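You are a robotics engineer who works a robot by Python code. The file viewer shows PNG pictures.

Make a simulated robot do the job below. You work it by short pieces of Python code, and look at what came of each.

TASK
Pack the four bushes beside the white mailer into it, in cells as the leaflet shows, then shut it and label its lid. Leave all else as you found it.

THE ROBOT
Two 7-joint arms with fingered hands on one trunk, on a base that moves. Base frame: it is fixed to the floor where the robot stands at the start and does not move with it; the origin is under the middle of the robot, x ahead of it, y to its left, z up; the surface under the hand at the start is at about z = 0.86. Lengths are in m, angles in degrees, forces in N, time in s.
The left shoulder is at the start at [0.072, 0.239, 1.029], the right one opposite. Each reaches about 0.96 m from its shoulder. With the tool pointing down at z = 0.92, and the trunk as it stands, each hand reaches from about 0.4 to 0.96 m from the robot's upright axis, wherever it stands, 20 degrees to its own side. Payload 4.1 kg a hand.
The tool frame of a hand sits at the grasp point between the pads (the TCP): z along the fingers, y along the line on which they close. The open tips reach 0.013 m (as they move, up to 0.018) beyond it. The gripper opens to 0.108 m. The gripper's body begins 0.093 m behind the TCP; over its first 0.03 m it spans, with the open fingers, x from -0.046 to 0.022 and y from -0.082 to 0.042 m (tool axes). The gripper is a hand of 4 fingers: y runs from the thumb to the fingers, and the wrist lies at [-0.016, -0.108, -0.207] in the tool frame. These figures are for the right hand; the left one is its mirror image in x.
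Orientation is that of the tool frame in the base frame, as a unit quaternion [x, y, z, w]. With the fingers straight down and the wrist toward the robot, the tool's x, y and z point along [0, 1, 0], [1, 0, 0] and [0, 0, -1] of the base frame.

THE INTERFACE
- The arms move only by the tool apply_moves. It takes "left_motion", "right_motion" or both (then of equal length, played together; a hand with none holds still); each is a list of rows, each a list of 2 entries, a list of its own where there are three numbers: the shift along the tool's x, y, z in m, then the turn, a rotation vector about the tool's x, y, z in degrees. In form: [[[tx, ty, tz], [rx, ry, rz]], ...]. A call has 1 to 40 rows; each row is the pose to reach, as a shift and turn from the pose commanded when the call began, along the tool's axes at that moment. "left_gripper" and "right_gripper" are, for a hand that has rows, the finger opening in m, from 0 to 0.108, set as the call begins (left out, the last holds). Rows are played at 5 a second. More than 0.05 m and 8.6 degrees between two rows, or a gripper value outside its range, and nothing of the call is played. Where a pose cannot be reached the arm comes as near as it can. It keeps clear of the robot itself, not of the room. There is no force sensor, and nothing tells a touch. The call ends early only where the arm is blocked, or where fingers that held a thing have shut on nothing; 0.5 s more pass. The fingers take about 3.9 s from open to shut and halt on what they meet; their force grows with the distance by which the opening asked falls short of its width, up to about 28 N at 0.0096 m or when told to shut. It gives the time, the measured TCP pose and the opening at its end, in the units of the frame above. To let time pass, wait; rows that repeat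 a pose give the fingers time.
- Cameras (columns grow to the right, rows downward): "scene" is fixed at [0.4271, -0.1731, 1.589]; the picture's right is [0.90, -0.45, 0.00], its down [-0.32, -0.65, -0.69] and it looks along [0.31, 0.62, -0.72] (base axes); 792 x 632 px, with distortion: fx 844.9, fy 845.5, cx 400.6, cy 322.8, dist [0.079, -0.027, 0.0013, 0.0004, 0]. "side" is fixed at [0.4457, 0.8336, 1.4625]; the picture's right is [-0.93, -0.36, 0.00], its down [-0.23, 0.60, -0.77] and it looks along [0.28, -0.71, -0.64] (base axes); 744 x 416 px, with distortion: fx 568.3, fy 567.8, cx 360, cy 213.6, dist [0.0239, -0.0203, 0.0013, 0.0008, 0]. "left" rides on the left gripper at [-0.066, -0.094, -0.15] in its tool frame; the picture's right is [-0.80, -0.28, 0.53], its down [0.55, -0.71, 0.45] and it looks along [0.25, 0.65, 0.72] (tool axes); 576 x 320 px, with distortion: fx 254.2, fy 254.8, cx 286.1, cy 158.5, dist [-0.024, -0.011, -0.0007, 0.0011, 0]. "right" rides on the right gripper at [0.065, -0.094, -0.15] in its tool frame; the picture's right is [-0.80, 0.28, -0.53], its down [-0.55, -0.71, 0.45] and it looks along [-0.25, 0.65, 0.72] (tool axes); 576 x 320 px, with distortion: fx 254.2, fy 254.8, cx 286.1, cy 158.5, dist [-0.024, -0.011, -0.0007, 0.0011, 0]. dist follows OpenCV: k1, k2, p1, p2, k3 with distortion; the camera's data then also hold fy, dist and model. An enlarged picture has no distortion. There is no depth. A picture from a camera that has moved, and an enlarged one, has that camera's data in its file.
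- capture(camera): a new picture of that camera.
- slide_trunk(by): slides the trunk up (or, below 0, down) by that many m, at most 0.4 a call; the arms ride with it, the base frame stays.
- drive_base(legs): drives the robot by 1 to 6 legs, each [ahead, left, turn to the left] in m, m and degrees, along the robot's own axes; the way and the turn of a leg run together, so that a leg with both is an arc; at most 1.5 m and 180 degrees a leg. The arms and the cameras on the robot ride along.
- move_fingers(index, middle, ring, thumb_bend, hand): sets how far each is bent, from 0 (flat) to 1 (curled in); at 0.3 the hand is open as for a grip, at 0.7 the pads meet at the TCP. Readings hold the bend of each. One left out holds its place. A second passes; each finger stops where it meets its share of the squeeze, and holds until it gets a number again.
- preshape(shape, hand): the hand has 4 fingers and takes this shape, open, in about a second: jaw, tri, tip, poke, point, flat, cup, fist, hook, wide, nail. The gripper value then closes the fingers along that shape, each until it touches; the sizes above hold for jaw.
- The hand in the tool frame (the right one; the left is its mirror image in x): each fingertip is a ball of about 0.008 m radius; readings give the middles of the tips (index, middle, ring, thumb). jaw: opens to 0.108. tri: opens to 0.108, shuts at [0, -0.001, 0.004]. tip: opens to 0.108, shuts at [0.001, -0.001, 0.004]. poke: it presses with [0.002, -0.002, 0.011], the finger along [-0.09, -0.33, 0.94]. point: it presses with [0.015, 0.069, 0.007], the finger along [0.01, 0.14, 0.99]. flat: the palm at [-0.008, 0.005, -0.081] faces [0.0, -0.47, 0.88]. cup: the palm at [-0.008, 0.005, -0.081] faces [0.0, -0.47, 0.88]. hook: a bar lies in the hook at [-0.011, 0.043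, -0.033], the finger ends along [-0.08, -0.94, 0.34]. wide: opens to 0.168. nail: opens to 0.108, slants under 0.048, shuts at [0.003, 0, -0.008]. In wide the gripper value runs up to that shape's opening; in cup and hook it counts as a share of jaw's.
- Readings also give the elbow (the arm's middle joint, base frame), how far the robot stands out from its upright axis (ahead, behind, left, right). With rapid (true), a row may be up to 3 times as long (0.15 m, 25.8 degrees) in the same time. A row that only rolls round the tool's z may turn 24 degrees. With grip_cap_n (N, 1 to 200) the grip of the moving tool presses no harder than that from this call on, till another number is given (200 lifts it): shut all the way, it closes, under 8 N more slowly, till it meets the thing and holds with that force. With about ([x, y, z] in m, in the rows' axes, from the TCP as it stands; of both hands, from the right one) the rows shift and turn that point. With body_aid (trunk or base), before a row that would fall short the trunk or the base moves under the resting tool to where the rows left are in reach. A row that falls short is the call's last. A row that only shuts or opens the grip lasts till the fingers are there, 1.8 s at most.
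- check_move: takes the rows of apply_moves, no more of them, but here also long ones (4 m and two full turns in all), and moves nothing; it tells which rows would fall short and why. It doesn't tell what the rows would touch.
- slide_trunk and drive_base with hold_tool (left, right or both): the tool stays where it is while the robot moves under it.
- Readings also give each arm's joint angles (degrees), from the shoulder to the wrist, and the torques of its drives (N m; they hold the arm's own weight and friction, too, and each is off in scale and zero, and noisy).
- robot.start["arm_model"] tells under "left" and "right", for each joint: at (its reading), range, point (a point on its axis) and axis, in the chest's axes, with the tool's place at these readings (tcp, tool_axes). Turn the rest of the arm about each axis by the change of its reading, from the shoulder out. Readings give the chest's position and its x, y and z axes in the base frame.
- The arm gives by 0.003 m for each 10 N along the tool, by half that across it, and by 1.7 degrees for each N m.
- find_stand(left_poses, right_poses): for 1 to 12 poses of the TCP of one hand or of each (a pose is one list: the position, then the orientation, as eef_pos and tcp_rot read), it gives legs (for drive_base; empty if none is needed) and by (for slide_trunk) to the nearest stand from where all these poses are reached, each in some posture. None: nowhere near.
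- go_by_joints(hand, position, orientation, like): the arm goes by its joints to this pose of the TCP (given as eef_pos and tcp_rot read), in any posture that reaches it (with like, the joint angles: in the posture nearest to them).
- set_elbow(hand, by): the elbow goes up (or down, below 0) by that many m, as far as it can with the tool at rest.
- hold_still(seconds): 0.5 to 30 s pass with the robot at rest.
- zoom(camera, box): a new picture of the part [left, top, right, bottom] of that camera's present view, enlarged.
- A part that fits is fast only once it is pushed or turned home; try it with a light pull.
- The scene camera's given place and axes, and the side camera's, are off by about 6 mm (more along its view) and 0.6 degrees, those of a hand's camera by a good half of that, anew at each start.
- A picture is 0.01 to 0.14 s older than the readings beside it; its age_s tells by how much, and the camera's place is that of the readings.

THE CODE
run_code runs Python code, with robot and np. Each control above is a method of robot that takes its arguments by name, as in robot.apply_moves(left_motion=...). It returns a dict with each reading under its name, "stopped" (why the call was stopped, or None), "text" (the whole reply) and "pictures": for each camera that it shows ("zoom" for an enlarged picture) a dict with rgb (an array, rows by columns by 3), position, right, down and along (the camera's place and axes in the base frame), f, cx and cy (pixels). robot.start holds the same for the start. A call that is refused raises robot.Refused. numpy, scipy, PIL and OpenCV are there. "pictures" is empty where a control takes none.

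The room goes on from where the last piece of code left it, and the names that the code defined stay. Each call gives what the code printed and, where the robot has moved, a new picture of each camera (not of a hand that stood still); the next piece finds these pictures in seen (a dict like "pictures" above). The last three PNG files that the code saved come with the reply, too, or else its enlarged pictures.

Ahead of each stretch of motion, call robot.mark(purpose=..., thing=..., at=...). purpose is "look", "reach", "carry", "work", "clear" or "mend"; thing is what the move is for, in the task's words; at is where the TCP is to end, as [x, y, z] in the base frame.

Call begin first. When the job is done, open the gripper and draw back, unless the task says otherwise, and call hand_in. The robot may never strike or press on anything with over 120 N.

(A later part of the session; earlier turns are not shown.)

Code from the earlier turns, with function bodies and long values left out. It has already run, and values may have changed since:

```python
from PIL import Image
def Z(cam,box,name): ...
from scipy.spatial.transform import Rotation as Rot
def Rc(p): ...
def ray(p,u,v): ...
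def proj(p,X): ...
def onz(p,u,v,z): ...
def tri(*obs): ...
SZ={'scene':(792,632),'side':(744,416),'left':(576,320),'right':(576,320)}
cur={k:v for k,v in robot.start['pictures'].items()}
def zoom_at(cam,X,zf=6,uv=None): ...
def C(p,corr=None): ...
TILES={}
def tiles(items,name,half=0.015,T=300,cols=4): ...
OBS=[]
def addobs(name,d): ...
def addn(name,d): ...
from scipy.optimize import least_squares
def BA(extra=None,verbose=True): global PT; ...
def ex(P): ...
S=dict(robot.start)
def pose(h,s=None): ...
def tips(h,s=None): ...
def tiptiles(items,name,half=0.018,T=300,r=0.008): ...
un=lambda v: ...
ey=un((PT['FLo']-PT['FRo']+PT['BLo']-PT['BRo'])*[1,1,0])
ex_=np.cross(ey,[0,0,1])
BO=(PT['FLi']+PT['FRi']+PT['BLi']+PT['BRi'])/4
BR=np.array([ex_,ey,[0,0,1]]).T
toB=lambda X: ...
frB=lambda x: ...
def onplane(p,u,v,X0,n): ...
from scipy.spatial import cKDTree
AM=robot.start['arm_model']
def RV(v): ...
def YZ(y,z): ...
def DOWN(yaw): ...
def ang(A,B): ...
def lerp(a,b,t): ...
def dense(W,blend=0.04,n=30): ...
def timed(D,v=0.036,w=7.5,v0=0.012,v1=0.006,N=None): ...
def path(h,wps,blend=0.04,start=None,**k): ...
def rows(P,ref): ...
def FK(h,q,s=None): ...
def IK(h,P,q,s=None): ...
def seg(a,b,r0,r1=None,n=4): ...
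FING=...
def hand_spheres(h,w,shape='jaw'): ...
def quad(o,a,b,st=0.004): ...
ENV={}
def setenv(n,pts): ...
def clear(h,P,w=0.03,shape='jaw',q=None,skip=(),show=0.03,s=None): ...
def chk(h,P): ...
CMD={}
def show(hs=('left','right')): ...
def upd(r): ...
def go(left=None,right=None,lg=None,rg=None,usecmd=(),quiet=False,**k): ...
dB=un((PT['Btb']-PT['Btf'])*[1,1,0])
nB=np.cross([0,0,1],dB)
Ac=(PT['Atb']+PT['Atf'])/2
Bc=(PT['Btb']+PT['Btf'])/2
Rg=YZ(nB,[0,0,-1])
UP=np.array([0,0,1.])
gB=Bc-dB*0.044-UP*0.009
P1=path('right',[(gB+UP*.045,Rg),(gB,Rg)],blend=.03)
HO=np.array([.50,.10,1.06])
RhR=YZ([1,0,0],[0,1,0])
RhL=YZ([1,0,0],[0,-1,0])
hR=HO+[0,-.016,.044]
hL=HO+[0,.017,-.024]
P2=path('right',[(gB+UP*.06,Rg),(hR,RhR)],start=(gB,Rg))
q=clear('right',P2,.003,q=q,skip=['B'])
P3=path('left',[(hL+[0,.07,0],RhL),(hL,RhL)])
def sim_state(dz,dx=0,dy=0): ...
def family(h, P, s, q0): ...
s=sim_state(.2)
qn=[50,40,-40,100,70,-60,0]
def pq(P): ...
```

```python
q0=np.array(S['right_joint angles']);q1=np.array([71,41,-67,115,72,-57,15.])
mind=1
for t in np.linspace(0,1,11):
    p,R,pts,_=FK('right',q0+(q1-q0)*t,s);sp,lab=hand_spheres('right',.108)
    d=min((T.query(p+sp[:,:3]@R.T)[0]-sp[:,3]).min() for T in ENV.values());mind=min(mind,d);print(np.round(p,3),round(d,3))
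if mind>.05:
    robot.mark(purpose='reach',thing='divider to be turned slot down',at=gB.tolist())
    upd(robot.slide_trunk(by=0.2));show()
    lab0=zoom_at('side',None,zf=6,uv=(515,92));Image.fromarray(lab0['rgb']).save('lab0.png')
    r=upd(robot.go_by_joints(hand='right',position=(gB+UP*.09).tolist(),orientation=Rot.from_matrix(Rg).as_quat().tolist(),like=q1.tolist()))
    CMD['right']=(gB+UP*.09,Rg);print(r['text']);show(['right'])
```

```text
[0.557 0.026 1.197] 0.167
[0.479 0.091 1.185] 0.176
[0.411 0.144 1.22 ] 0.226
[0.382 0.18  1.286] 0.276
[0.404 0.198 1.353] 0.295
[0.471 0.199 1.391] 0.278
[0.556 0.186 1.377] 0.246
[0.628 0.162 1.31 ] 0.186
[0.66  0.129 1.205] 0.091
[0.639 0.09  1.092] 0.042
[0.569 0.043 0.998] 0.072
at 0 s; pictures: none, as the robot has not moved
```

```python
robot.mark(purpose='reach',thing='divider to be turned slot down',at=gB.tolist())
upd(robot.slide_trunk(by=0.2));show()
lab0=zoom_at('side',None,zf=6,uv=(515,92));Image.fromarray(lab0['rgb']).save('lab0.png')
pre=gB+UP*.13+[-.015,-.015,0]
r=upd(robot.go_by_joints(hand='right',position=pre.tolist(),orientation=Rot.from_matrix(Rg).as_quat().tolist(),like=q1.tolist()))
CMD['right']=(pre,Rg);print(r['text']);show(['right'])
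```

```text
left [0.4596 0.5186 1.2114]  w 0.1078 q [4.6, 80.9, 36.7, 125.7, 85.2, -97.9, 31.3] elb [0.1094, 0.6196, 1.1932] 
   tips [[-0.009, 0.0606, 0.0037], [0.0109, 0.0607, 0.0036], [0.0277, 0.0617, -0.0006], [0.0074, -0.0613, 0.0021]] tq [10.82, 17.46, 8.02, -1.92, -0.86, 0.79, 0.03]
right [0.5619 0.0277 1.1934]  w 0.1078 q [103.1, 40.4, -65.8, 100.6, -106.3, 93.8, -99.3] elb [0.4386, -0.3191, 1.3807] 
   tips [[0.009, 0.0608, 0.0045], [-0.0101, 0.0616, 0.0039], [-0.0281, 0.0625, -0.0004], [-0.007, -0.0617, 0.0023]] tq [29.22, 4.02, 13.68, -1.96, -0.02, -0.12, -0.01]
clock: 7.8
left_eef_pos: [0.4585, 0.519, 1.2133]
left_tcp_rot: [0.707, 0.707, -0.002, 0.0]
left_gripper_width: 0.1078
left_shape: jaw
left_bend: [0.3, 0.3, 0.3, 0.3]
left_fingertips: [[-0.009, 0.0606, 0.0037], [0.0109, 0.0607, 0.0036], [0.0277, 0.0617, -0.0006], [0.0074, -0.0613, 0.0021]]
left_joint angles: [4.6, 81.0, 36.8, 125.6, 85.4, -97.9, 31.2]
left_joint torques: [10.35, 16.97, 7.77, -1.84, -0.93, 0.84, 0.02]
left_elbow: [0.109, 0.6201, 1.1896]
right_eef_pos: [0.5534, 0.0287, 1.0362]
right_tcp_rot: [0.14, 0.99, 0.001, 0.002]
right_gripper_width: 0.1079
right_shape: jaw
right_bend: [0.3, 0.3, 0.3, 0.3]
right_fingertips: [[0.009, 0.0608, 0.0045], [-0.0101, 0.0616, 0.0039], [-0.0281, 0.0625, -0.0004], [-0.007, -0.0617, 0.0023]]
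right_joint angles: [72.7, 44.8, -63.6, 120.7, 75.3, -60.1, 16.8]
right_joint torques: [27.83, 4.12, 15.25, 1.42, -1.41, 1.06, 0.07]
right_elbow: [0.4324, -0.4065, 1.2019]
trunk travel left (down, up): [-0.735, 0.205]
robot x, y, heading: [-0.0019, -0.0014, -0.1]
stands out: [0.611, 0.289, 0.697, 0.473]
chest position: [0.0039, 0.0012, 1.2283]
chest axes: [[1.0, 0.0, -0.0033], [0.0, 1.0, -0.0016], [0.0033, 0.0016, 1.0]]
right [0.5534 0.0287 1.0362] err mm [-0.1 -0.1 -0.3] deg [ 0.08 -0.24  0.03] w 0.1079 q [72.7, 44.8, -63.6, 120.7, 75.3, -60.1, 16.8] elb [0.4324, -0.4065, 1.2019] 
   tips [[0.009, 0.0608, 0.0045], [-0.0101, 0.0616, 0.0039], [-0.0281, 0.0625, -0.0004], [-0.007, -0.0617, 0.0023]] tq [27.83, 4.12, 15.25, 1.42, -1.41, 1.06, 0.07]
at 8 s; pictures: scene, right, left, side, lab0.png
```

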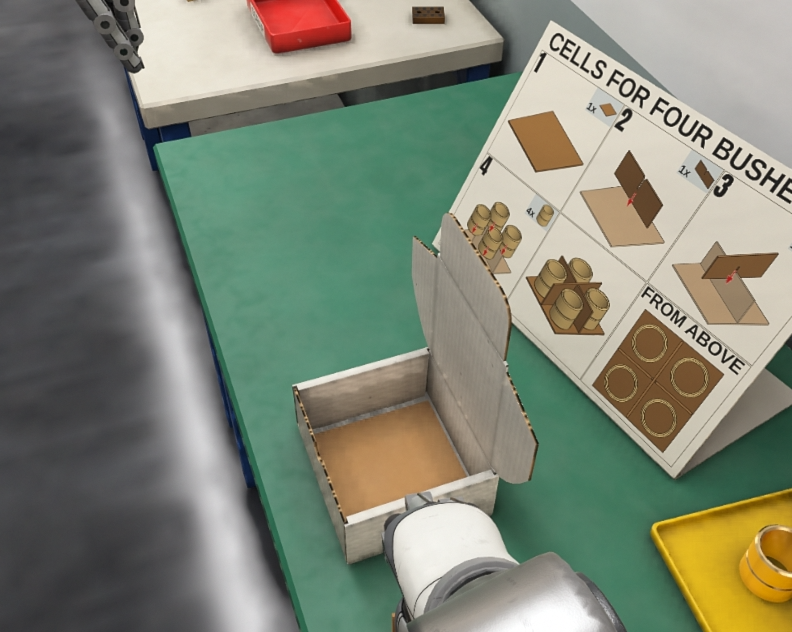

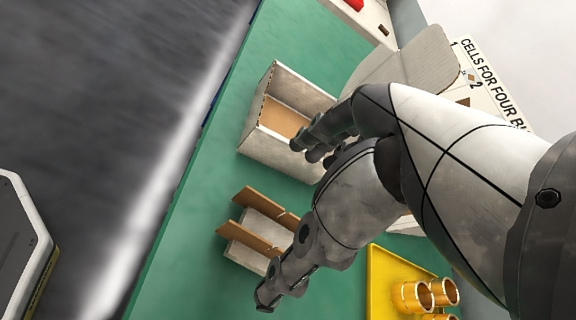

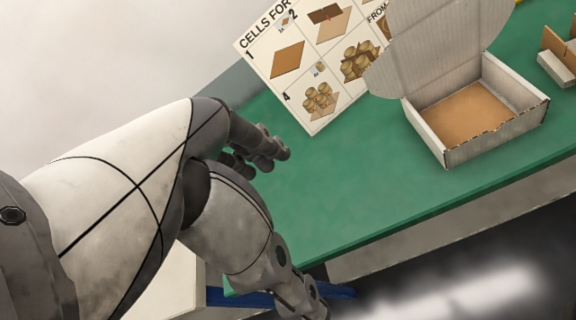

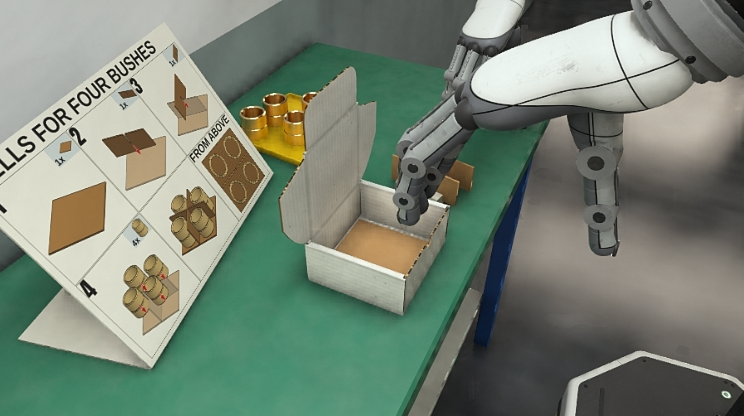

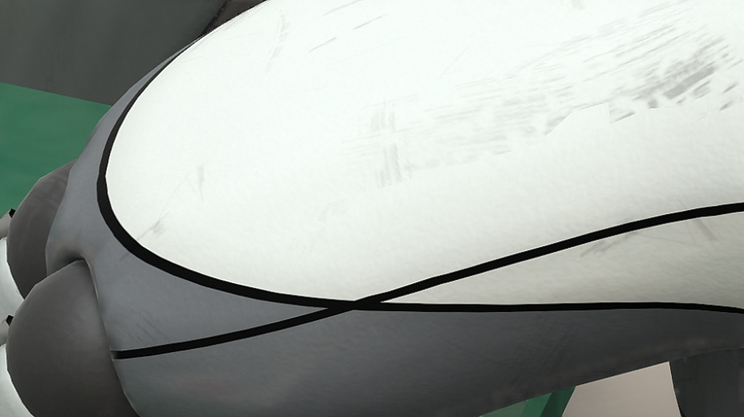

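```python
def fresh(cams=('left','right')):
    for c in cams:
        p=robot.capture(camera=c)['pictures'][c];p['cam']=c;cur[c]=p
fresh()
tiles([('right',n,PT[n]) for n in ['Atf','Btf','Bbf','FRo','FLo','FRb']]+[('left',n,PT[n]) for n in ['FLi','BLo','LfLi','FRi']]+[('scene',n,PT[n]) for n in ['FRi','FRb']],'t7',half=.012)
```

```text
at 8 s; pictures: t7.png
```

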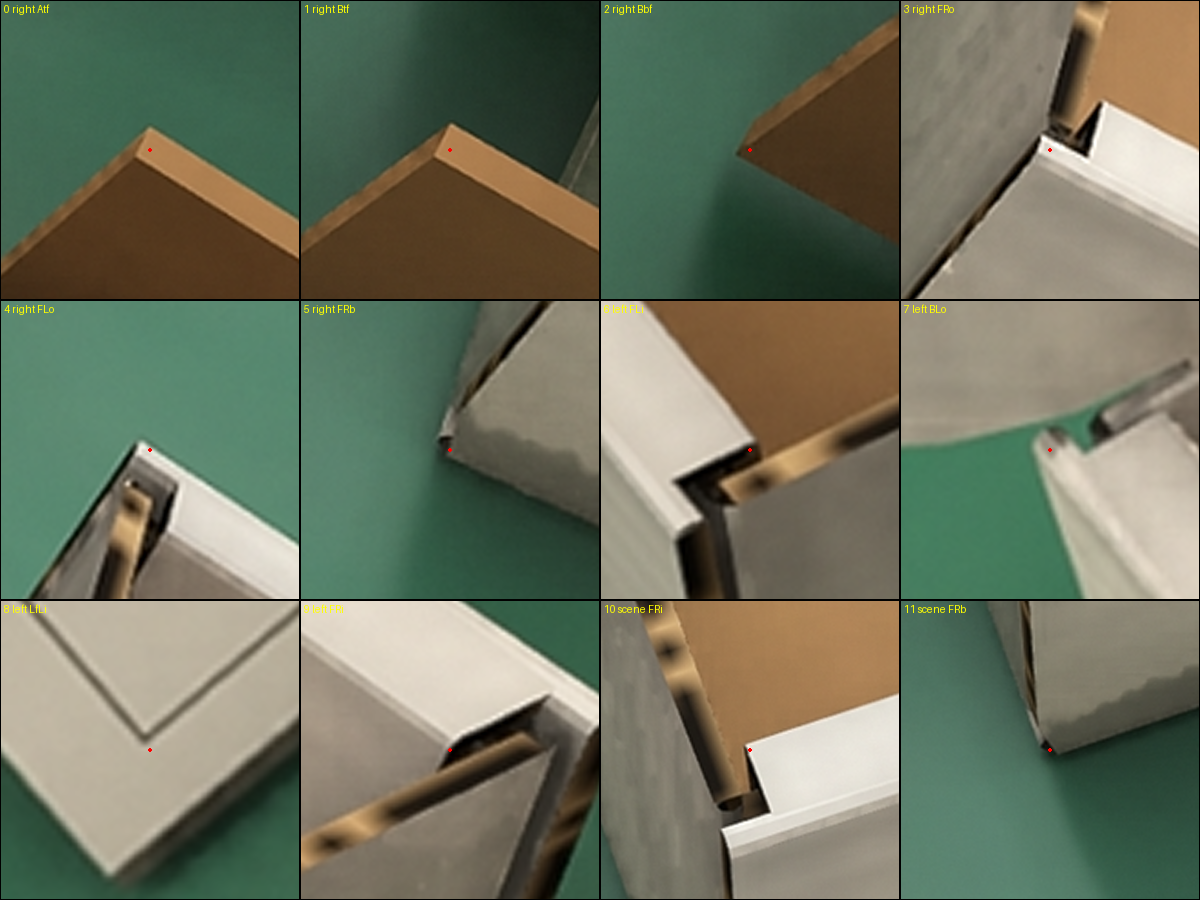

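```python
addn('t7',dict(Atf=[(142,141)],Btf=[(442,139)],Bbf=[(744,138)],FRo=[(1043,141),(726,836)],FRi=[(1104,101),(452,741),(745,745)],FLo=[(139,443)],FRb=[(445,440),(1046,746)],FLi=[(753,441),(169,528)],BLo=[(1049,432)],LfLi=[(146,738)],LfL=[(112,877)],FLw=[(733,504)],FRw=[(549,748)]))
BA(ex,verbose=False)
def refresh():
    global BO,BR,ex_,ey,dB,nB,Ac,Bc
    ey=un((PT['FLo']-PT['FRo']+PT['BLo']-PT['BRo'])*[1,1,0]);ex_=np.cross(ey,[0,0,1])
    BO=(PT['FLi']+PT['FRi']+PT['BLi']+PT['BRi'])/4;print('box',BO);BO[2]=0.86
    BR=np.array([ex_,ey,[0,0,1]]).T
    dB=un((PT['Btb']-PT['Btf'])*[1,1,0]);nB=np.cross([0,0,1],dB)
    Ac=(PT['Atb']+PT['Atf'])/2;Bc=(PT['Btb']+PT['Btf'])/2;print(Ac,Bc,np.degrees(np.arctan2(ex_[1],ex_[0])))
refresh()
Rg=YZ(nB,[0,0,-1]);gB=Bc-dB*0.042-UP*0.008+nB*.0005
P=path('right',[(gB+UP*.05,Rg),(gB,Rg)],v=.012,v0=.006,v1=.005)
clear('right',P,np.maximum(.02,.108-np.arange(len(P))*.0055))
go(right=P,rg=.02)
Image.fromarray(zoom_at('right',gB,zf=2.5)['rgb']).save('a.png')
```

```text
scene [ 2.2842  0.5661 -0.263 ] [-0.4755  0.3131 -0.4287]
side [1.815  0.0259 3.0625] [-0.0488 -0.2417 -0.1115]
left [-2.5388 -4.61    3.745 ] [-0.178  -0.1687  0.2474]
right [-2.9247  2.692  -3.5852] [-0.1922 -0.0901  0.1172]
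box [0.6389 0.2558 0.9306]
[0.6243 0.0794 0.9153] [0.6103 0.0314 0.9153] -5.497948510519495
right 13 rows; ik err 0.0000 q [ 63.  37. -71. 111.  63. -53.  12.] elbow [ 0.42 -0.38  1.12] {'A': (1, 12, 'm1'), 'B': (20, 12, 't2')}
right [0.5708 0.0438 0.9067] err mm [ 0.6  0.2 -0.6] deg [-0.21  0.15  0.04] w 0.0188 q [62.9, 37.6, -70.7, 111.4, 63.2, -53.6, 12.6] elb [0.4265, -0.3851, 1.1174] 
   tips [[0.0095, 0.0181, 0.0038], [-0.0102, 0.0176, 0.0032], [-0.0271, 0.0181, -0.0002], [-0.0012, -0.0182, 0.0028]] tq [28.34, 3.01, 14.54, 2.79, -1.38, 1.04, 0.1]
at 11 s; pictures: scene, right, side, a.png
```

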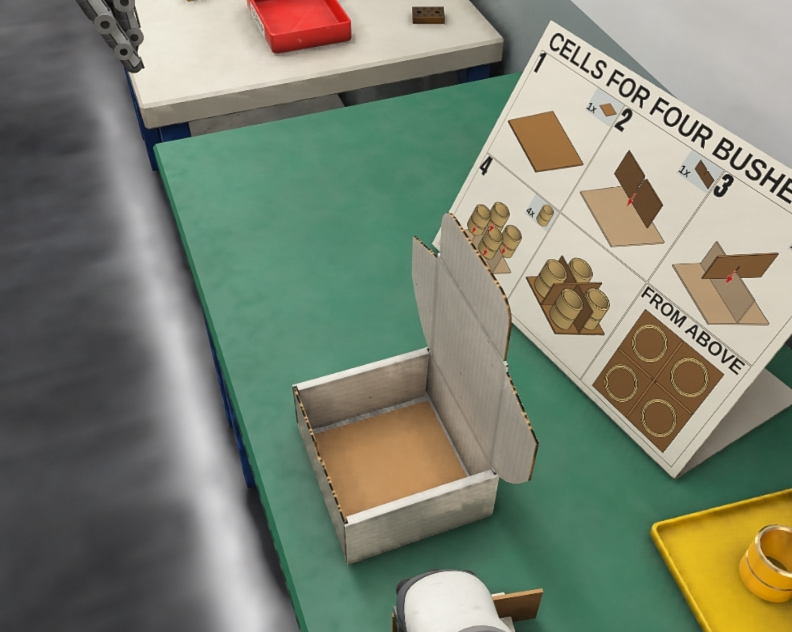

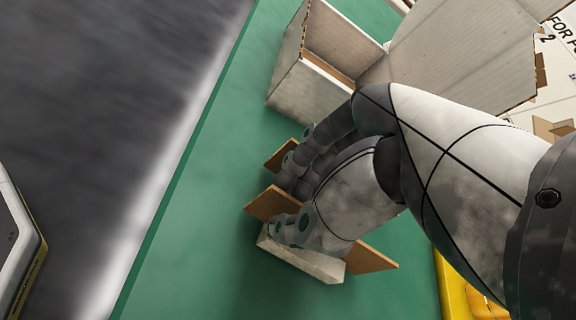

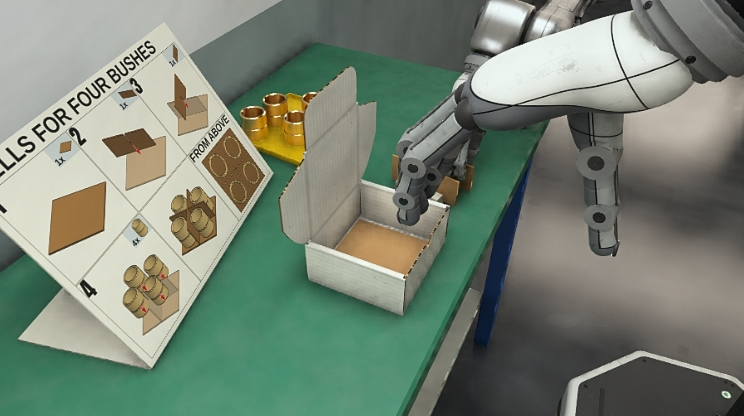

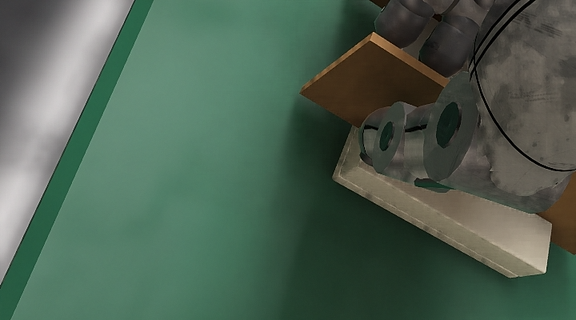

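```python
def grip(h,w,n=1,**k):
    return go(**{h:[CMD[h]]*n,('lg' if h=='left' else 'rg'):w},usecmd=(h,),**k)
r=grip('right',0.0,grip_cap_n=10);print(S['clock'],S['right_bend'])
tiles([('right',n,PT[n]) for n in ['Btf','Bbf','Btb']]+[('scene','Btb',PT['Btb'])],'t8',half=.012)
```

```text
right [0.5706 0.0438 0.9068] err mm [ 0.4  0.2 -0.5] deg [-0.21  0.15  0.04] w 0.0 q [62.9, 37.6, -70.7, 111.5, 63.3, -53.5, 12.5] elb [0.4251, -0.3826, 1.1173] 
   tips [[0.0081, 0.0063, 0.004], [-0.0101, 0.0066, 0.0037], [-0.028, 0.0053, 0.0009], [0.0005, -0.0085, 0.0033]] tq [28.44, 3.41, 14.63, 2.62, -1.31, 0.86, 0.07]
12.3 [0.7, 0.7, 0.71, 0.7]
at 12 s; pictures: scene, right, side, t8.png
```

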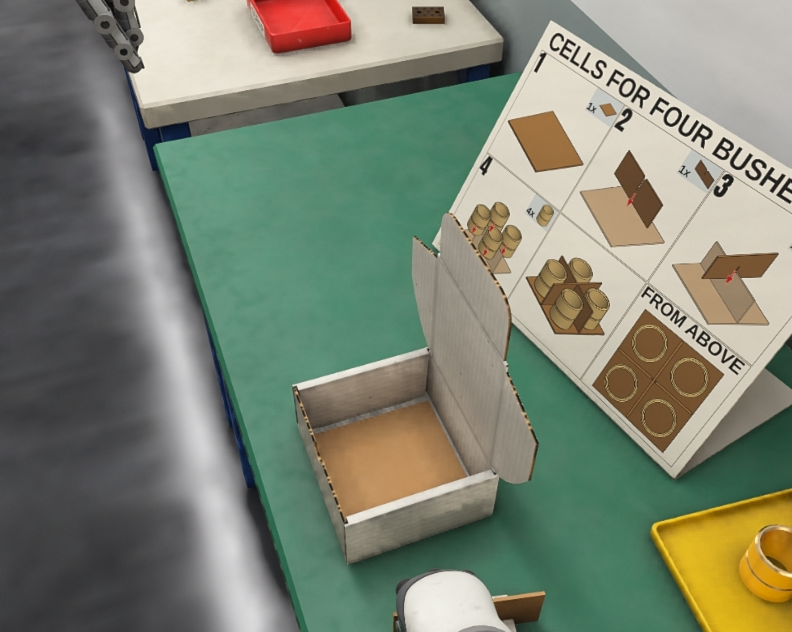

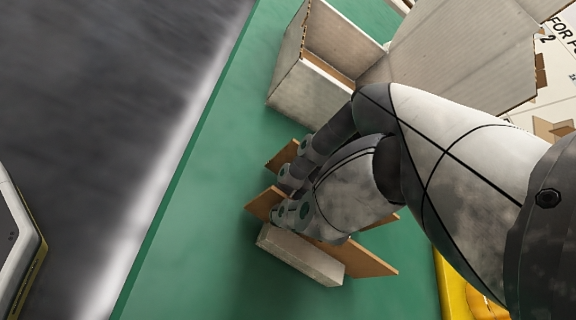

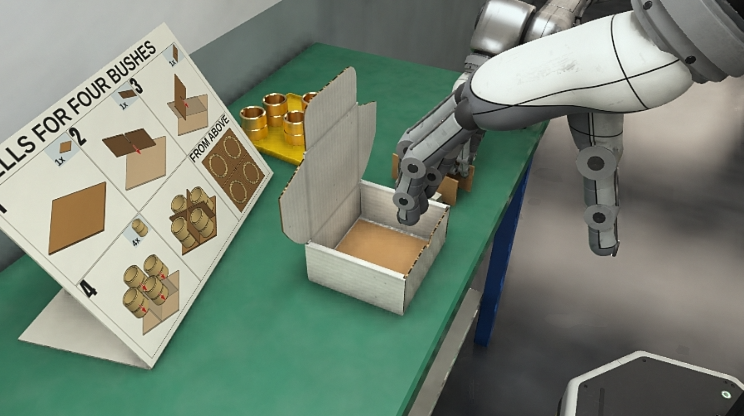

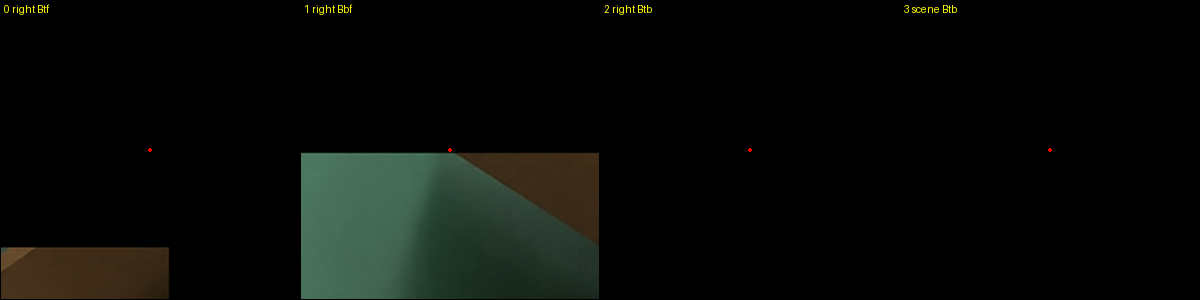

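```python
_tiles=tiles
def tiles(items,name,**k):
    fresh([c for c in('left','right') if any(i[0]==c for i in items)]);_tiles(items,name,**k)
def view(cam,X,zf,name):
    if cam in('left','right'):fresh([cam])
    p=zoom_at(cam,X,zf=zf);Image.fromarray(p['rgb']).save(name+'.png');return p
tiles([('right',n,PT[n]) for n in ['Btf','Bbf','Btb']]+[('scene','Atb',PT['Atb'])],'t8',half=.012)
HO=np.array([.53,.12,1.12])
hR=HO+[0,-.017,.042];hL=HO+[0,.017,-.024]
PR=path('right',[(gB+UP*.08,Rg),(hR,RhR)],blend=.045,v0=.006);clear('right',PR,.003,skip=['B'])
PL=path('left',[(hL+[0,.07,0],RhL)],N=len(PR));clear('left',PL,.05)
chk('right',PR);chk('left',PL)
```

```text
right 21 rows; ik err 0.0000 q [ 25.   9. -35. 132.  19. -52. 101.] elbow [ 0.26 -0.27  0.89] {'A': (16, 0, 'm1')}
left 21 rows; ik err 0.0000 q [  4.  27.  14. 131.  87. -58.  58.] elbow [0.13 0.42 0.89] {}
every row is in reach
right fingertips at the last pose, as now bent (base frame): [[0.536, 0.106, 1.171], [0.536, 0.106, 1.153], [0.535, 0.103, 1.135], [0.521, 0.105, 1.164]]
every row is in reach
left fingertips at the last pose, as now bent (base frame): [[0.59, 0.202, 1.106], [0.59, 0.202, 1.087], [0.591, 0.206, 1.069], [0.468, 0.204, 1.09]]
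at 12 s; pictures: scene, side, t8.png
```

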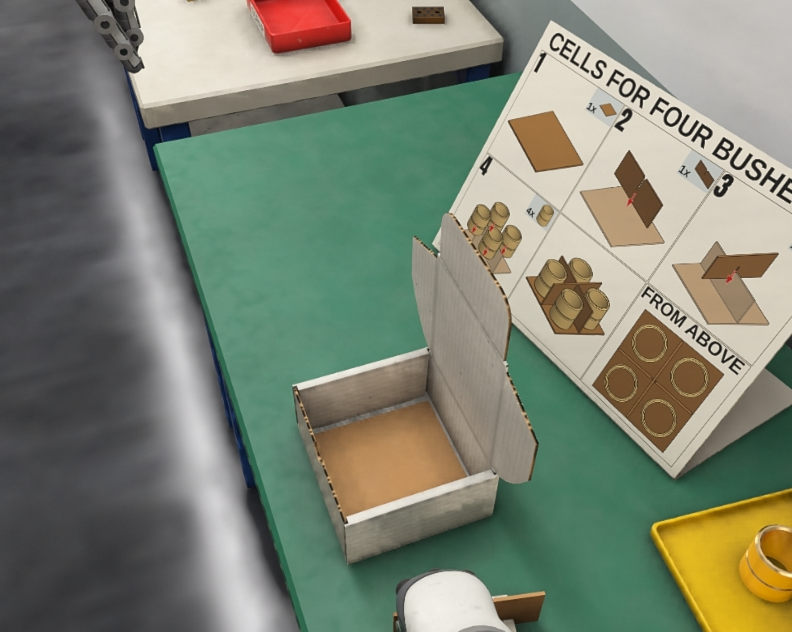

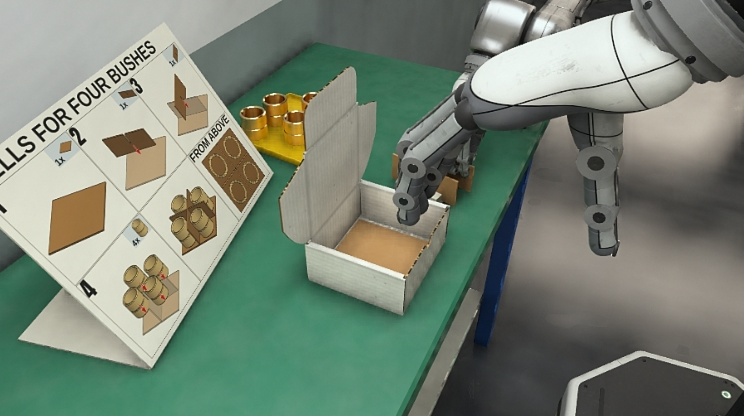

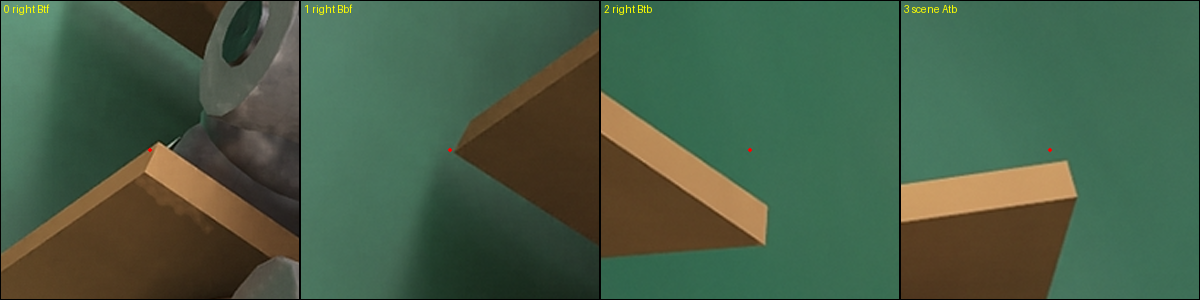

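```python
robot.mark(purpose='carry',thing='divider to be turned slot down',at=hR.tolist())
go(right=path('right',[(gB+UP*.035,Rg)],start=CMD['right'],v=.01,v0=.004,v1=.008),usecmd=['right'])
```

```text
right [0.5693 0.0444 0.9426] err mm [-0.9  0.8  0.3] deg [-0.21  0.15 -0.07] w 0.0 q [65.6, 38.9, -68.7, 113.5, 66.4, -55.8, 13.6] elb [0.4274, -0.3888, 1.141] 
   tips [[0.0092, 0.0058, 0.0059], [-0.0106, 0.005, 0.0045], [-0.0286, 0.0036, 0.0014], [0.0005, -0.0085, 0.0033]] tq [29.39, 2.99, 15.09, 2.75, -1.29, 0.92, 0.08]
at 14 s; pictures: scene, right, side
```

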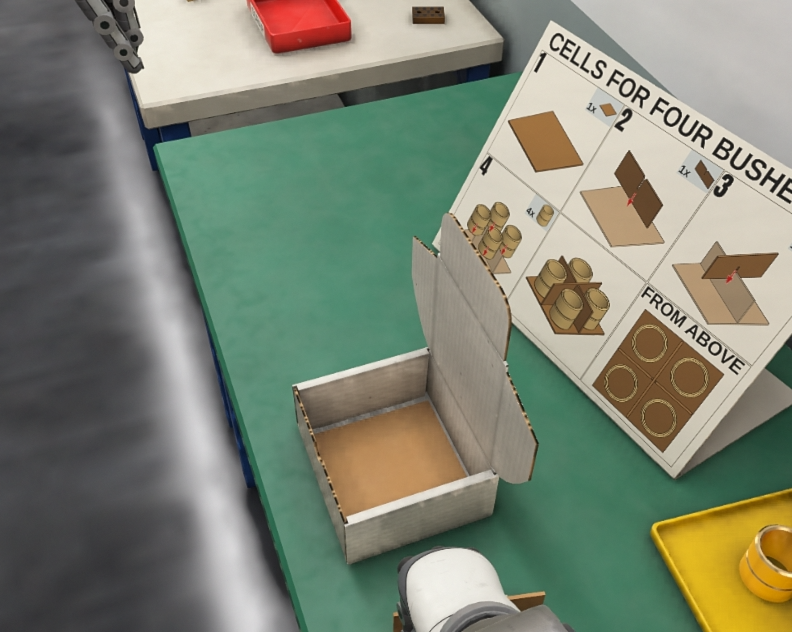

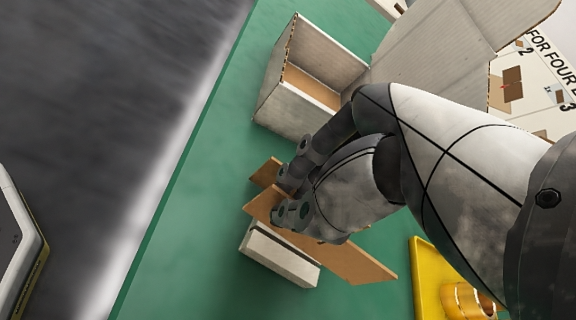

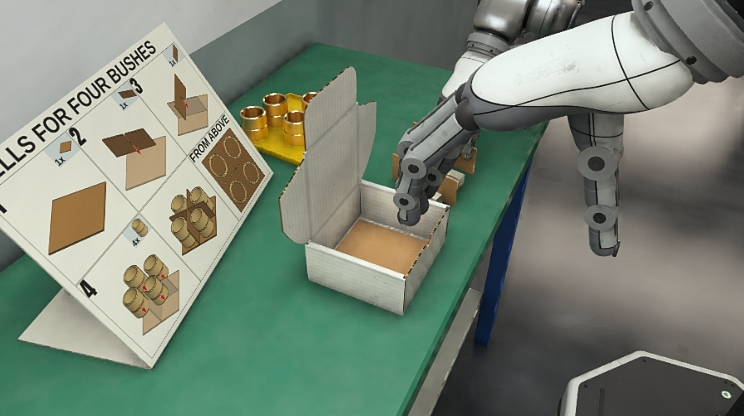

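```python
fresh(['right'])
va=zoom_at('right',None,zf=3,uv=(320,238));Image.fromarray(va['rgb']).resize((1152,640),Image.BICUBIC).save('a.png')
```

```text
at 14 s; pictures: a.png
```

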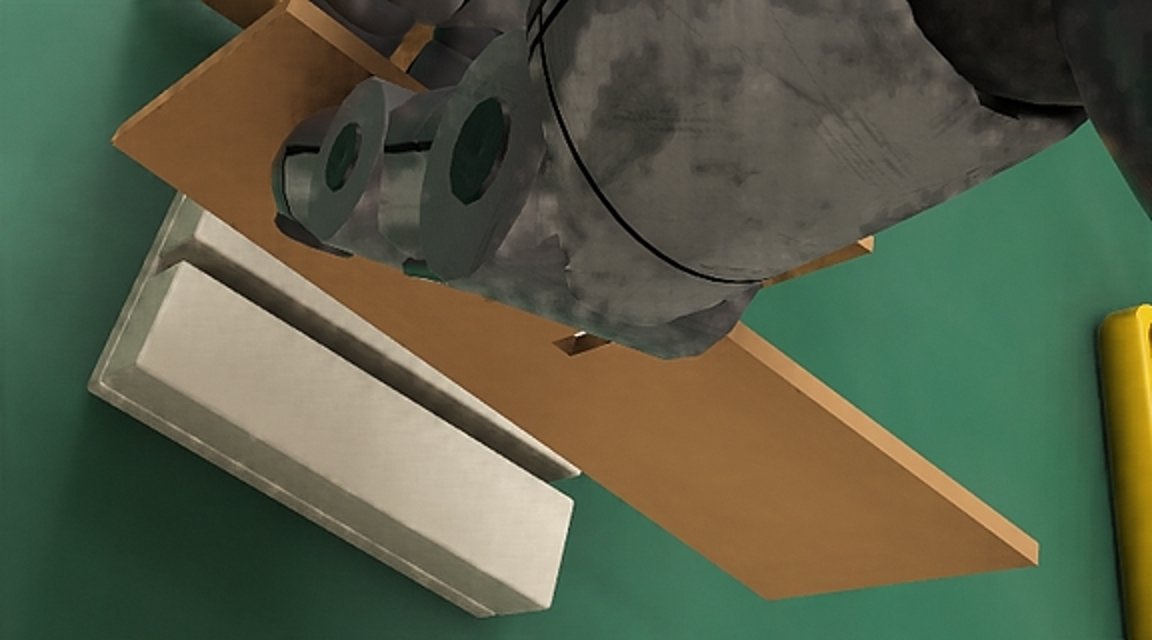

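```python
def fitpose(obs,P0):
    rs=[(np.array(x,float),)+ray(C(p),u,v) for x,p,u,v in obs]
    def f(k):
        R=Rot.from_rotvec(k[3:]).as_matrix()@P0[1]
        return np.concatenate([np.cross(k[:3]+R@x-o,d) for x,o,d in rs])
    s=least_squares(f,np.r_[P0[0],0,0,0],x_scale=.01);print('res mm',np.round(np.linalg.norm(s.fun.reshape(-1,3),axis=1)*1000,2))
    return s.x[:3],Rot.from_rotvec(s.x[3:]).as_matrix()@P0[1]
def mul(A,B):return A[0]+A[1]@B[0],A[1]@B[1]
def inv(A):return -A[1].T@A[0],A[1].T
def rv(R):return np.round(np.degrees(Rot.from_matrix(R).as_rotvec()),2)
L2,T2,H2=.064,.0015,.025
h2_=lambda u,v:((u+.5)/2-.5,(v+.5)/2-.5)
DB=fitpose([((-L2,-T2,-H2),va,*h2_(111,141)),((-L2,-T2,H2),va,*h2_(287,9)),((L2,-T2,-H2),va,*h2_(765,599)),((L2,-T2,H2),va,*h2_(1038,565)),((L2,T2,H2),va,*h2_(1038,544)),((-.00175,-T2,0),va,*h2_(552,343)),((.00175,-T2,0),va,*h2_(571,356))],(Bc+UP*.01,np.array([dB,nB,UP]).T))
TB=mul(inv(pose('right')),DB);print(TB[0]*1000,rv(TB[1]@np.diag([-1,1,-1])))
```

```text
res mm [0.17 0.06 0.13 0.19 0.03 0.2  0.14]
[-43.1506  -6.9907  15.5985] [0.53 0.45 4.47]
at 14 s; pictures: none, as the robot has not moved
```

```python
Rdiv=RhR@np.diag([-1,1,-1])
hRp=mul((HO,Rdiv),inv(TB))
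PR=path('right',[(gB+UP*.09,Rg),hRp],blend=.045,v0=.012);clear('right',PR,.003,skip=['B'])
PL=path('left',[(hL+[0,.055,0],RhL)],N=len(PR));clear('left',PL,.05)
print('divider clearance',min(min(ENV[n].query(mul(P,TB)[0]+quad([-L2,0,-H2],[2*L2,0,0],[0,0,2*H2],.01)@mul(P,TB)[1].T)[0].min() for n in('A','walls','lid')) for P in PR))
del ENV['B']
go(left=PL,right=PR,lg=.024)
```

```text
right 19 rows; ik err 0.0000 q [ 24.   7. -34. 131.  18. -50.  95.] elbow [ 0.26 -0.26  0.89] {}
left 19 rows; ik err 0.0000 q [  5.  26.  11. 132.  84. -57.  60.] elbow [0.13 0.41 0.89] {}
divider clearance 0.05154471263486932
left [0.5302 0.1895 1.0978] err mm [ 0.2 -2.5  1.8] deg [ 0.34 -0.23 -0.11] w 0.0248 q [5.0, 26.3, 11.0, 133.0, 83.3, -56.8, 60.4] elb [0.1346, 0.4129, 0.8917] 
   tips [[-0.0094, 0.0196, 0.0037], [0.0096, 0.0193, 0.0035], [0.027, 0.0205, -0.0001], [0.0008, -0.0206, 0.003]] tq [12.63, 6.52, 4.02, 5.96, 0.24, 1.27, -0.12]
right [0.5334 0.1034 1.1642] err mm [-0.1 -1.3  0.5] deg [0.04 0.06 0.13] w 0.0 q [25.7, 11.6, -36.3, 131.1, 15.9, -47.2, 100.9] elb [0.2654, -0.2844, 0.8955] 
   tips [[0.0092, 0.0058, 0.0059], [-0.0089, 0.0065, 0.0033], [-0.0274, 0.0043, -0.0004], [0.0005, -0.0085, 0.0033]] tq [19.4, -0.94, 5.81, 5.43, -1.11, 1.54, -0.01]
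at 19 s; pictures: scene, right, left, side
```

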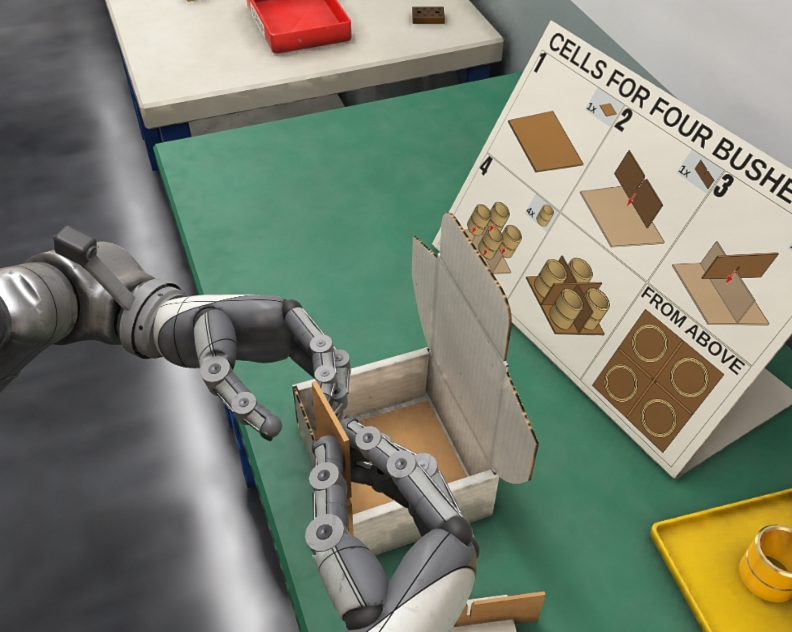

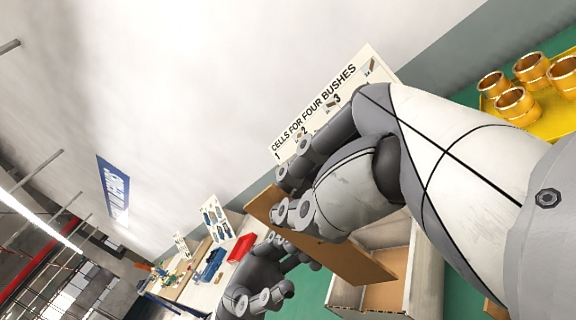

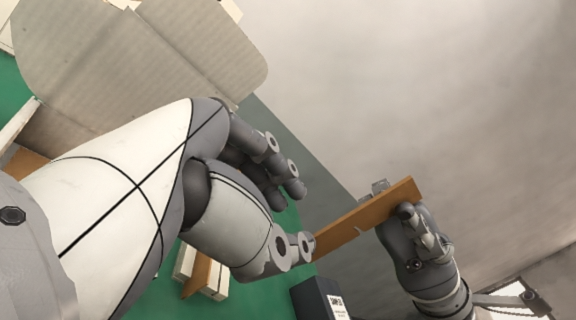

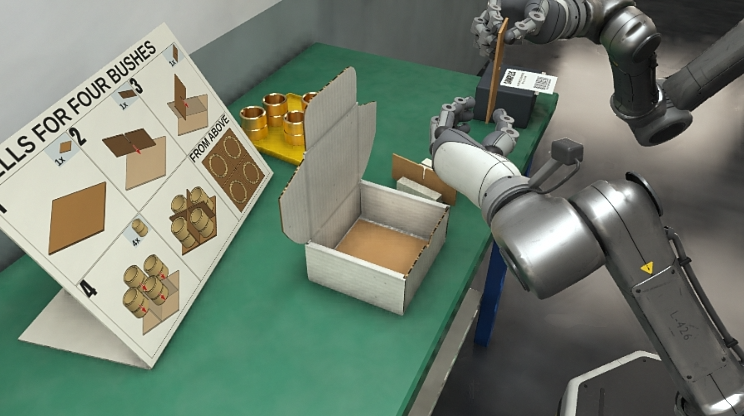

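```python
DB=mul(pose('right'),TB)
cn=lambda D,a,b,c:D[0]+D[1]@np.array([a*L2,b*T2,c*H2])
def divtiles(D,lst,name,half=.008):
    tiles([(cam,str(k),cn(D,*k)) for cam,k in lst],name,half=half)
def tobs(name,lst):
    out=[];T=TILES[name];tsz=T[1][3]-T[0][3]
    for k,(x,y) in lst:
        for p,_,M,ox,oy in T:
            if ox<=x<ox+tsz and oy<=y<oy+tsz:
                u,v=M@np.array([x-ox,y-oy,1]);out.append((k,p,u,v))
    return out
def fitdiv(name,lst,D):return fitpose([(np.array(k)*[L2,T2,H2],p,u,v) for k,p,u,v in tobs(name,lst)],D)
divtiles(DB,[('right',(-1,-1,-1)),('right',(-1,-1,1)),('right',(1,-1,-1)),('right',(1,-1,1)),('left',(-1,-1,-1)),('left',(-1,-1,1)),('scene',(-1,-1,-1)),('scene',(-1,-1,1)),('side',(-1,-1,-1)),('side',(1,-1,-1))],'t9')
lab0=zoom_at('side',None,zf=6,uv=(520,90));Image.fromarray(lab0['rgb']).save('lab0.png')
lab1=zoom_at('left',None,zf=5,uv=(325,295));bu1=zoom_at('right',None,zf=4,uv=(520,88))
Image.fromarray(np.hstack([lab1['rgb'],bu1['rgb']])).save('lab1.png')
```

```text
at 19 s; pictures: t9.png, lab0.png, lab1.png
```

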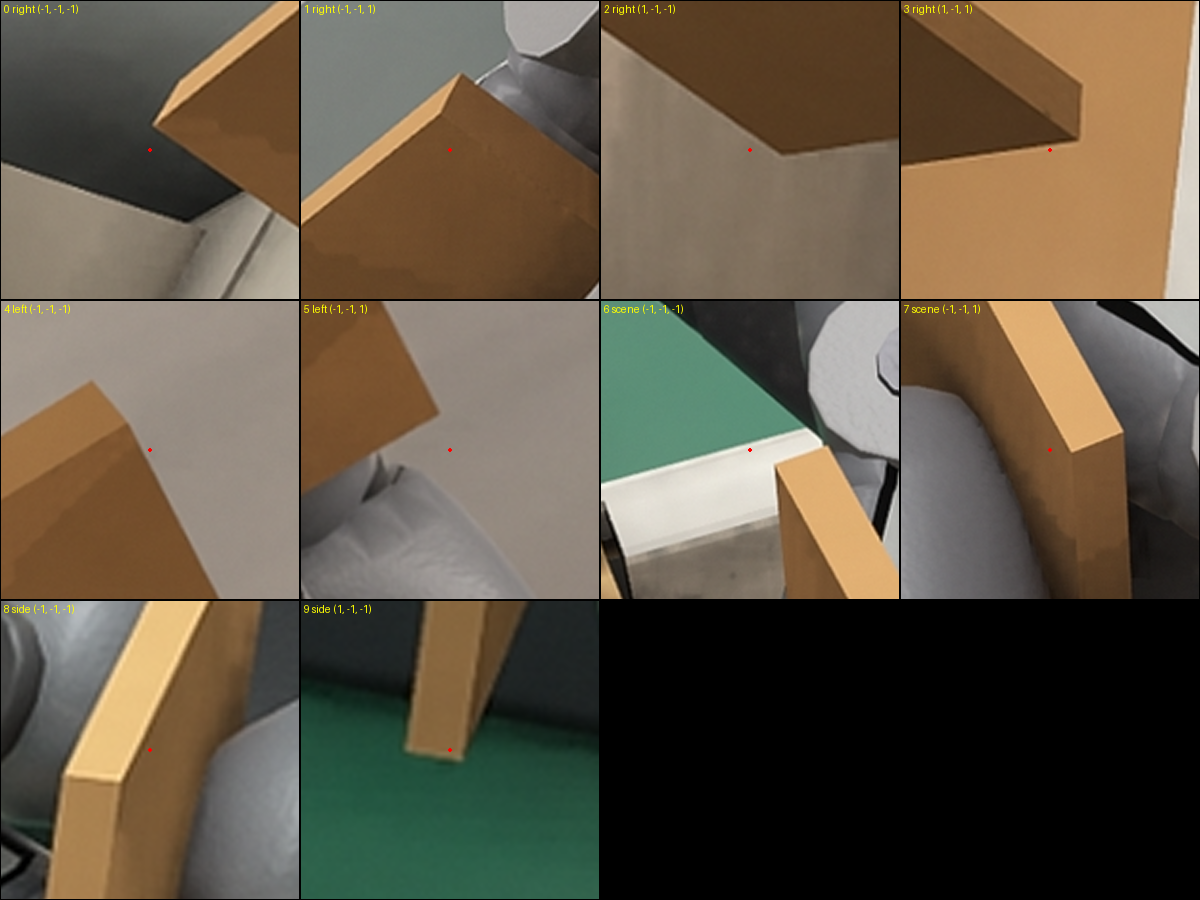

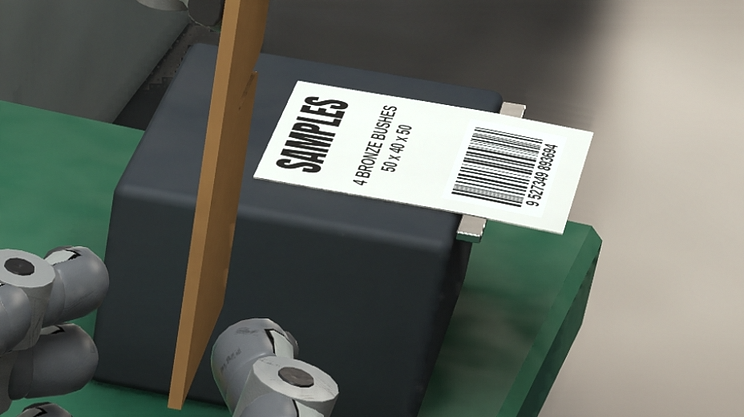

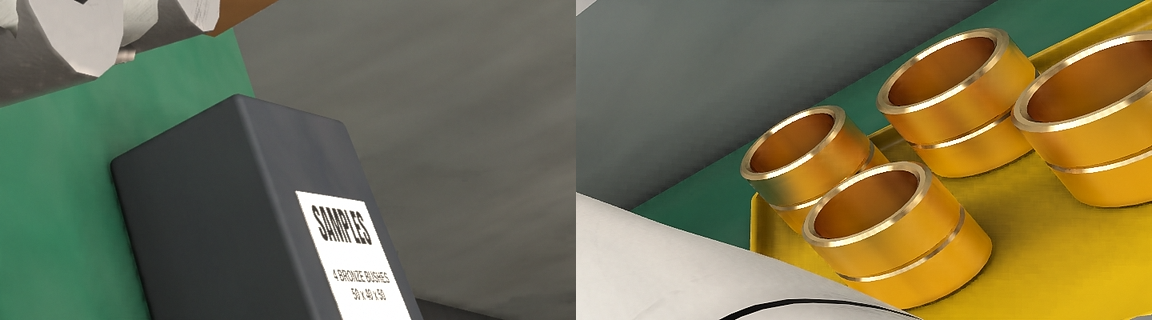

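```python
lst=[((-1,-1,-1),(153,124)),((-1,-1,1),(442,113)),((1,-1,-1),(783,155)),((1,-1,1),(1078,139)),((-1,-1,-1),(128,423)),((-1,-1,1),(439,413)),((-1,-1,-1),(776,466)),((-1,-1,1),(1072,452)),((-1,-1,-1),(121,779)),((1,-1,-1),(463,761))]
for k,p,u,v in tobs('t9',lst):
    if k!=(1,-1,1):OBS.append(('ho'+str(k),{a:b for a,b in p.items() if a!='rgb'},u,v))
BA(ex,verbose=False);refresh()
DB=fitdiv('t9',lst,DB);TB=mul(inv(pose('right')),DB);print(DB[0],TB[0]*1000,rv(TB[1]@np.diag([-1,1,-1])))
print('label back corners',tri((C(lab0),254,177),(C(lab1),295,191)),tri((C(lab0),298,82),(C(lab1),363,201)))
print([onz(C(lab0),u,v,.9315) for u,v in[(254,177),(298,82),(563,233),(593,131)]])
# wanted seat of the divider in the left hand: u=+x, n=+y, h=+z, yawed as the jaw likes it
Ry=RV([0,0,-4]);TBL=(np.array([0,-.0013,0])+Ry@np.array([-.025,0,.017]),Ry)
hLp=mul(DB,inv(TBL));print(hLp[0],rv(hLp[1]@RhL.T))
PL=path('left',[(hLp[0]-hLp[1][:,2]*.025,hLp[1]),hLp],v=.014,v0=.008,v1=.004);chk('left',PL)
```

```text
scene [ 2.6692 -1.5814 -1.2597] [-0.5914  0.294  -0.4416]
side [ 1.4691 -0.9742  1.5274] [-0.1012 -0.2325 -0.1728]
left [-2.7937 -4.4727  3.3839] [-0.1819 -0.1696  0.1961]
right [-2.0659  2.7298 -3.9382] [-0.1786 -0.184   0.1596]
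box [0.639  0.2559 0.9309]
[0.6244 0.0792 0.9156] [0.6105 0.0311 0.9156] -5.46238725580489
res mm [0.62 0.36 0.13 0.29 0.39 0.1  0.21 0.32 0.28 0.66]
[0.5306 0.1176 1.1206] [-43.1877  -6.2313  14.4403] [ 0.81 -0.72  5.34]
label back corners (array([ 0.5587, -0.2061,  0.9406]), array([0.0002, 0.0002])) (array([ 0.5576, -0.2797,  0.9411]), array([0.0002, 0.0002]))
[array([ 0.5606, -0.2245,  0.9315]), array([ 0.5595, -0.3005,  0.9315]), array([ 0.4599, -0.2224,  0.9315]), array([ 0.4593, -0.2997,  0.9315])]
[0.5314 0.1341 1.0953] [-1.12 -3.06  0.4 ]
every row is in reach
left fingertips at the last pose, as now bent (base frame): [[0.55, 0.132, 1.105], [0.551, 0.131, 1.086], [0.552, 0.135, 1.069], [0.511, 0.132, 1.093]]
at 19 s; pictures: scene, side
```

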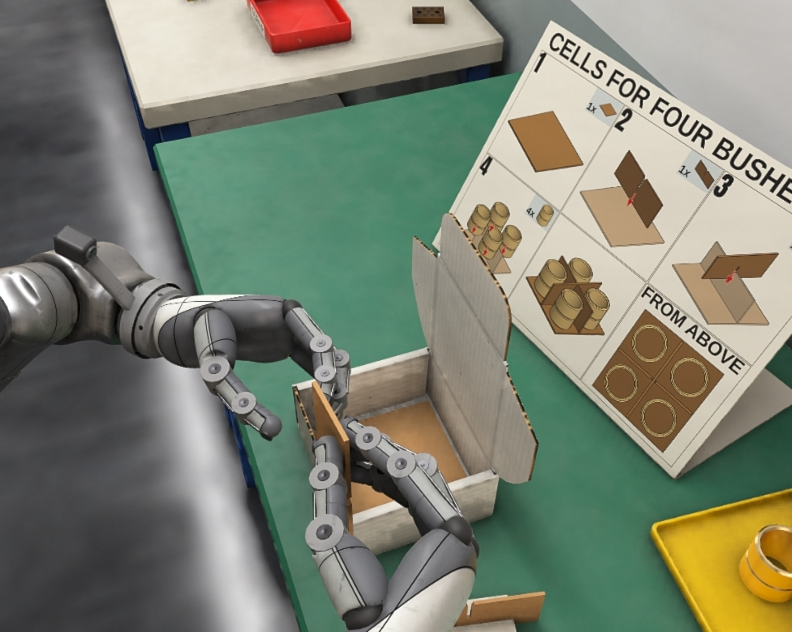

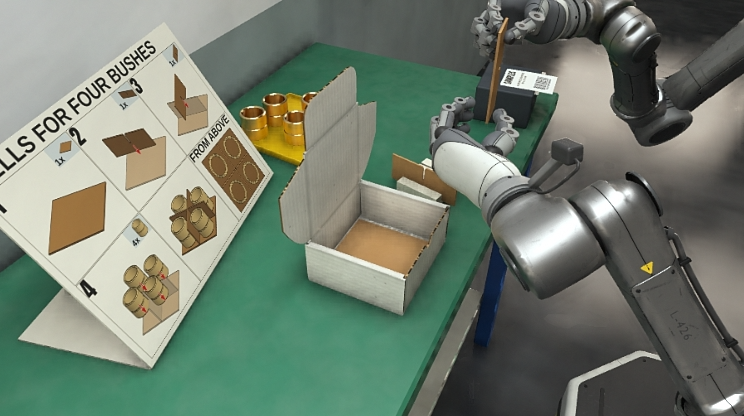

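```python
robot.mark(purpose='reach',thing='divider in the right hand',at=hLp[0].tolist())
go(left=PL,lg=.018)
grip('left',0.0,grip_cap_n=10)
view('scene',HO,3.5,'a')
tiles([('scene','Atb',PT['Atb']),('side','Atb',PT['Atb']),('side','Ac',Ac),('scene','Ac',Ac)],'t10',half=.012)
```

```text
left [0.5315 0.1346 1.0939] err mm [ 0.1  0.5 -1.4] deg [-0.21  0.26  0.34] w 0.0194 q [5.3, 19.2, 3.7, 135.3, 72.6, -53.9, 60.8] elb [0.1392, 0.3623, 0.8699] 
   tips [[-0.0095, 0.0166, 0.0044], [0.0099, 0.0168, 0.0034], [0.0276, 0.0171, 0.0], [0.0005, -0.0188, 0.0029]] tq [12.95, 4.24, 2.88, 6.7, 0.14, 1.27, -0.06]
left [0.5313 0.1348 1.094 ] err mm [-0.1  0.7 -1.3] deg [-0.21  0.26  0.34] w 0.0 q [5.3, 19.2, 3.7, 135.4, 72.6, -53.9, 60.8] elb [0.1382, 0.3661, 0.8732] 
   tips [[-0.0096, 0.005, 0.0048], [0.0096, 0.0049, 0.0033], [0.0274, 0.0032, 0.0012], [-0.0012, -0.0093, 0.003]] tq [12.63, 3.73, 3.01, 6.34, 0.21, 1.26, -0.13]
at 22 s; pictures: scene, left, side, a.png, t10.png
```

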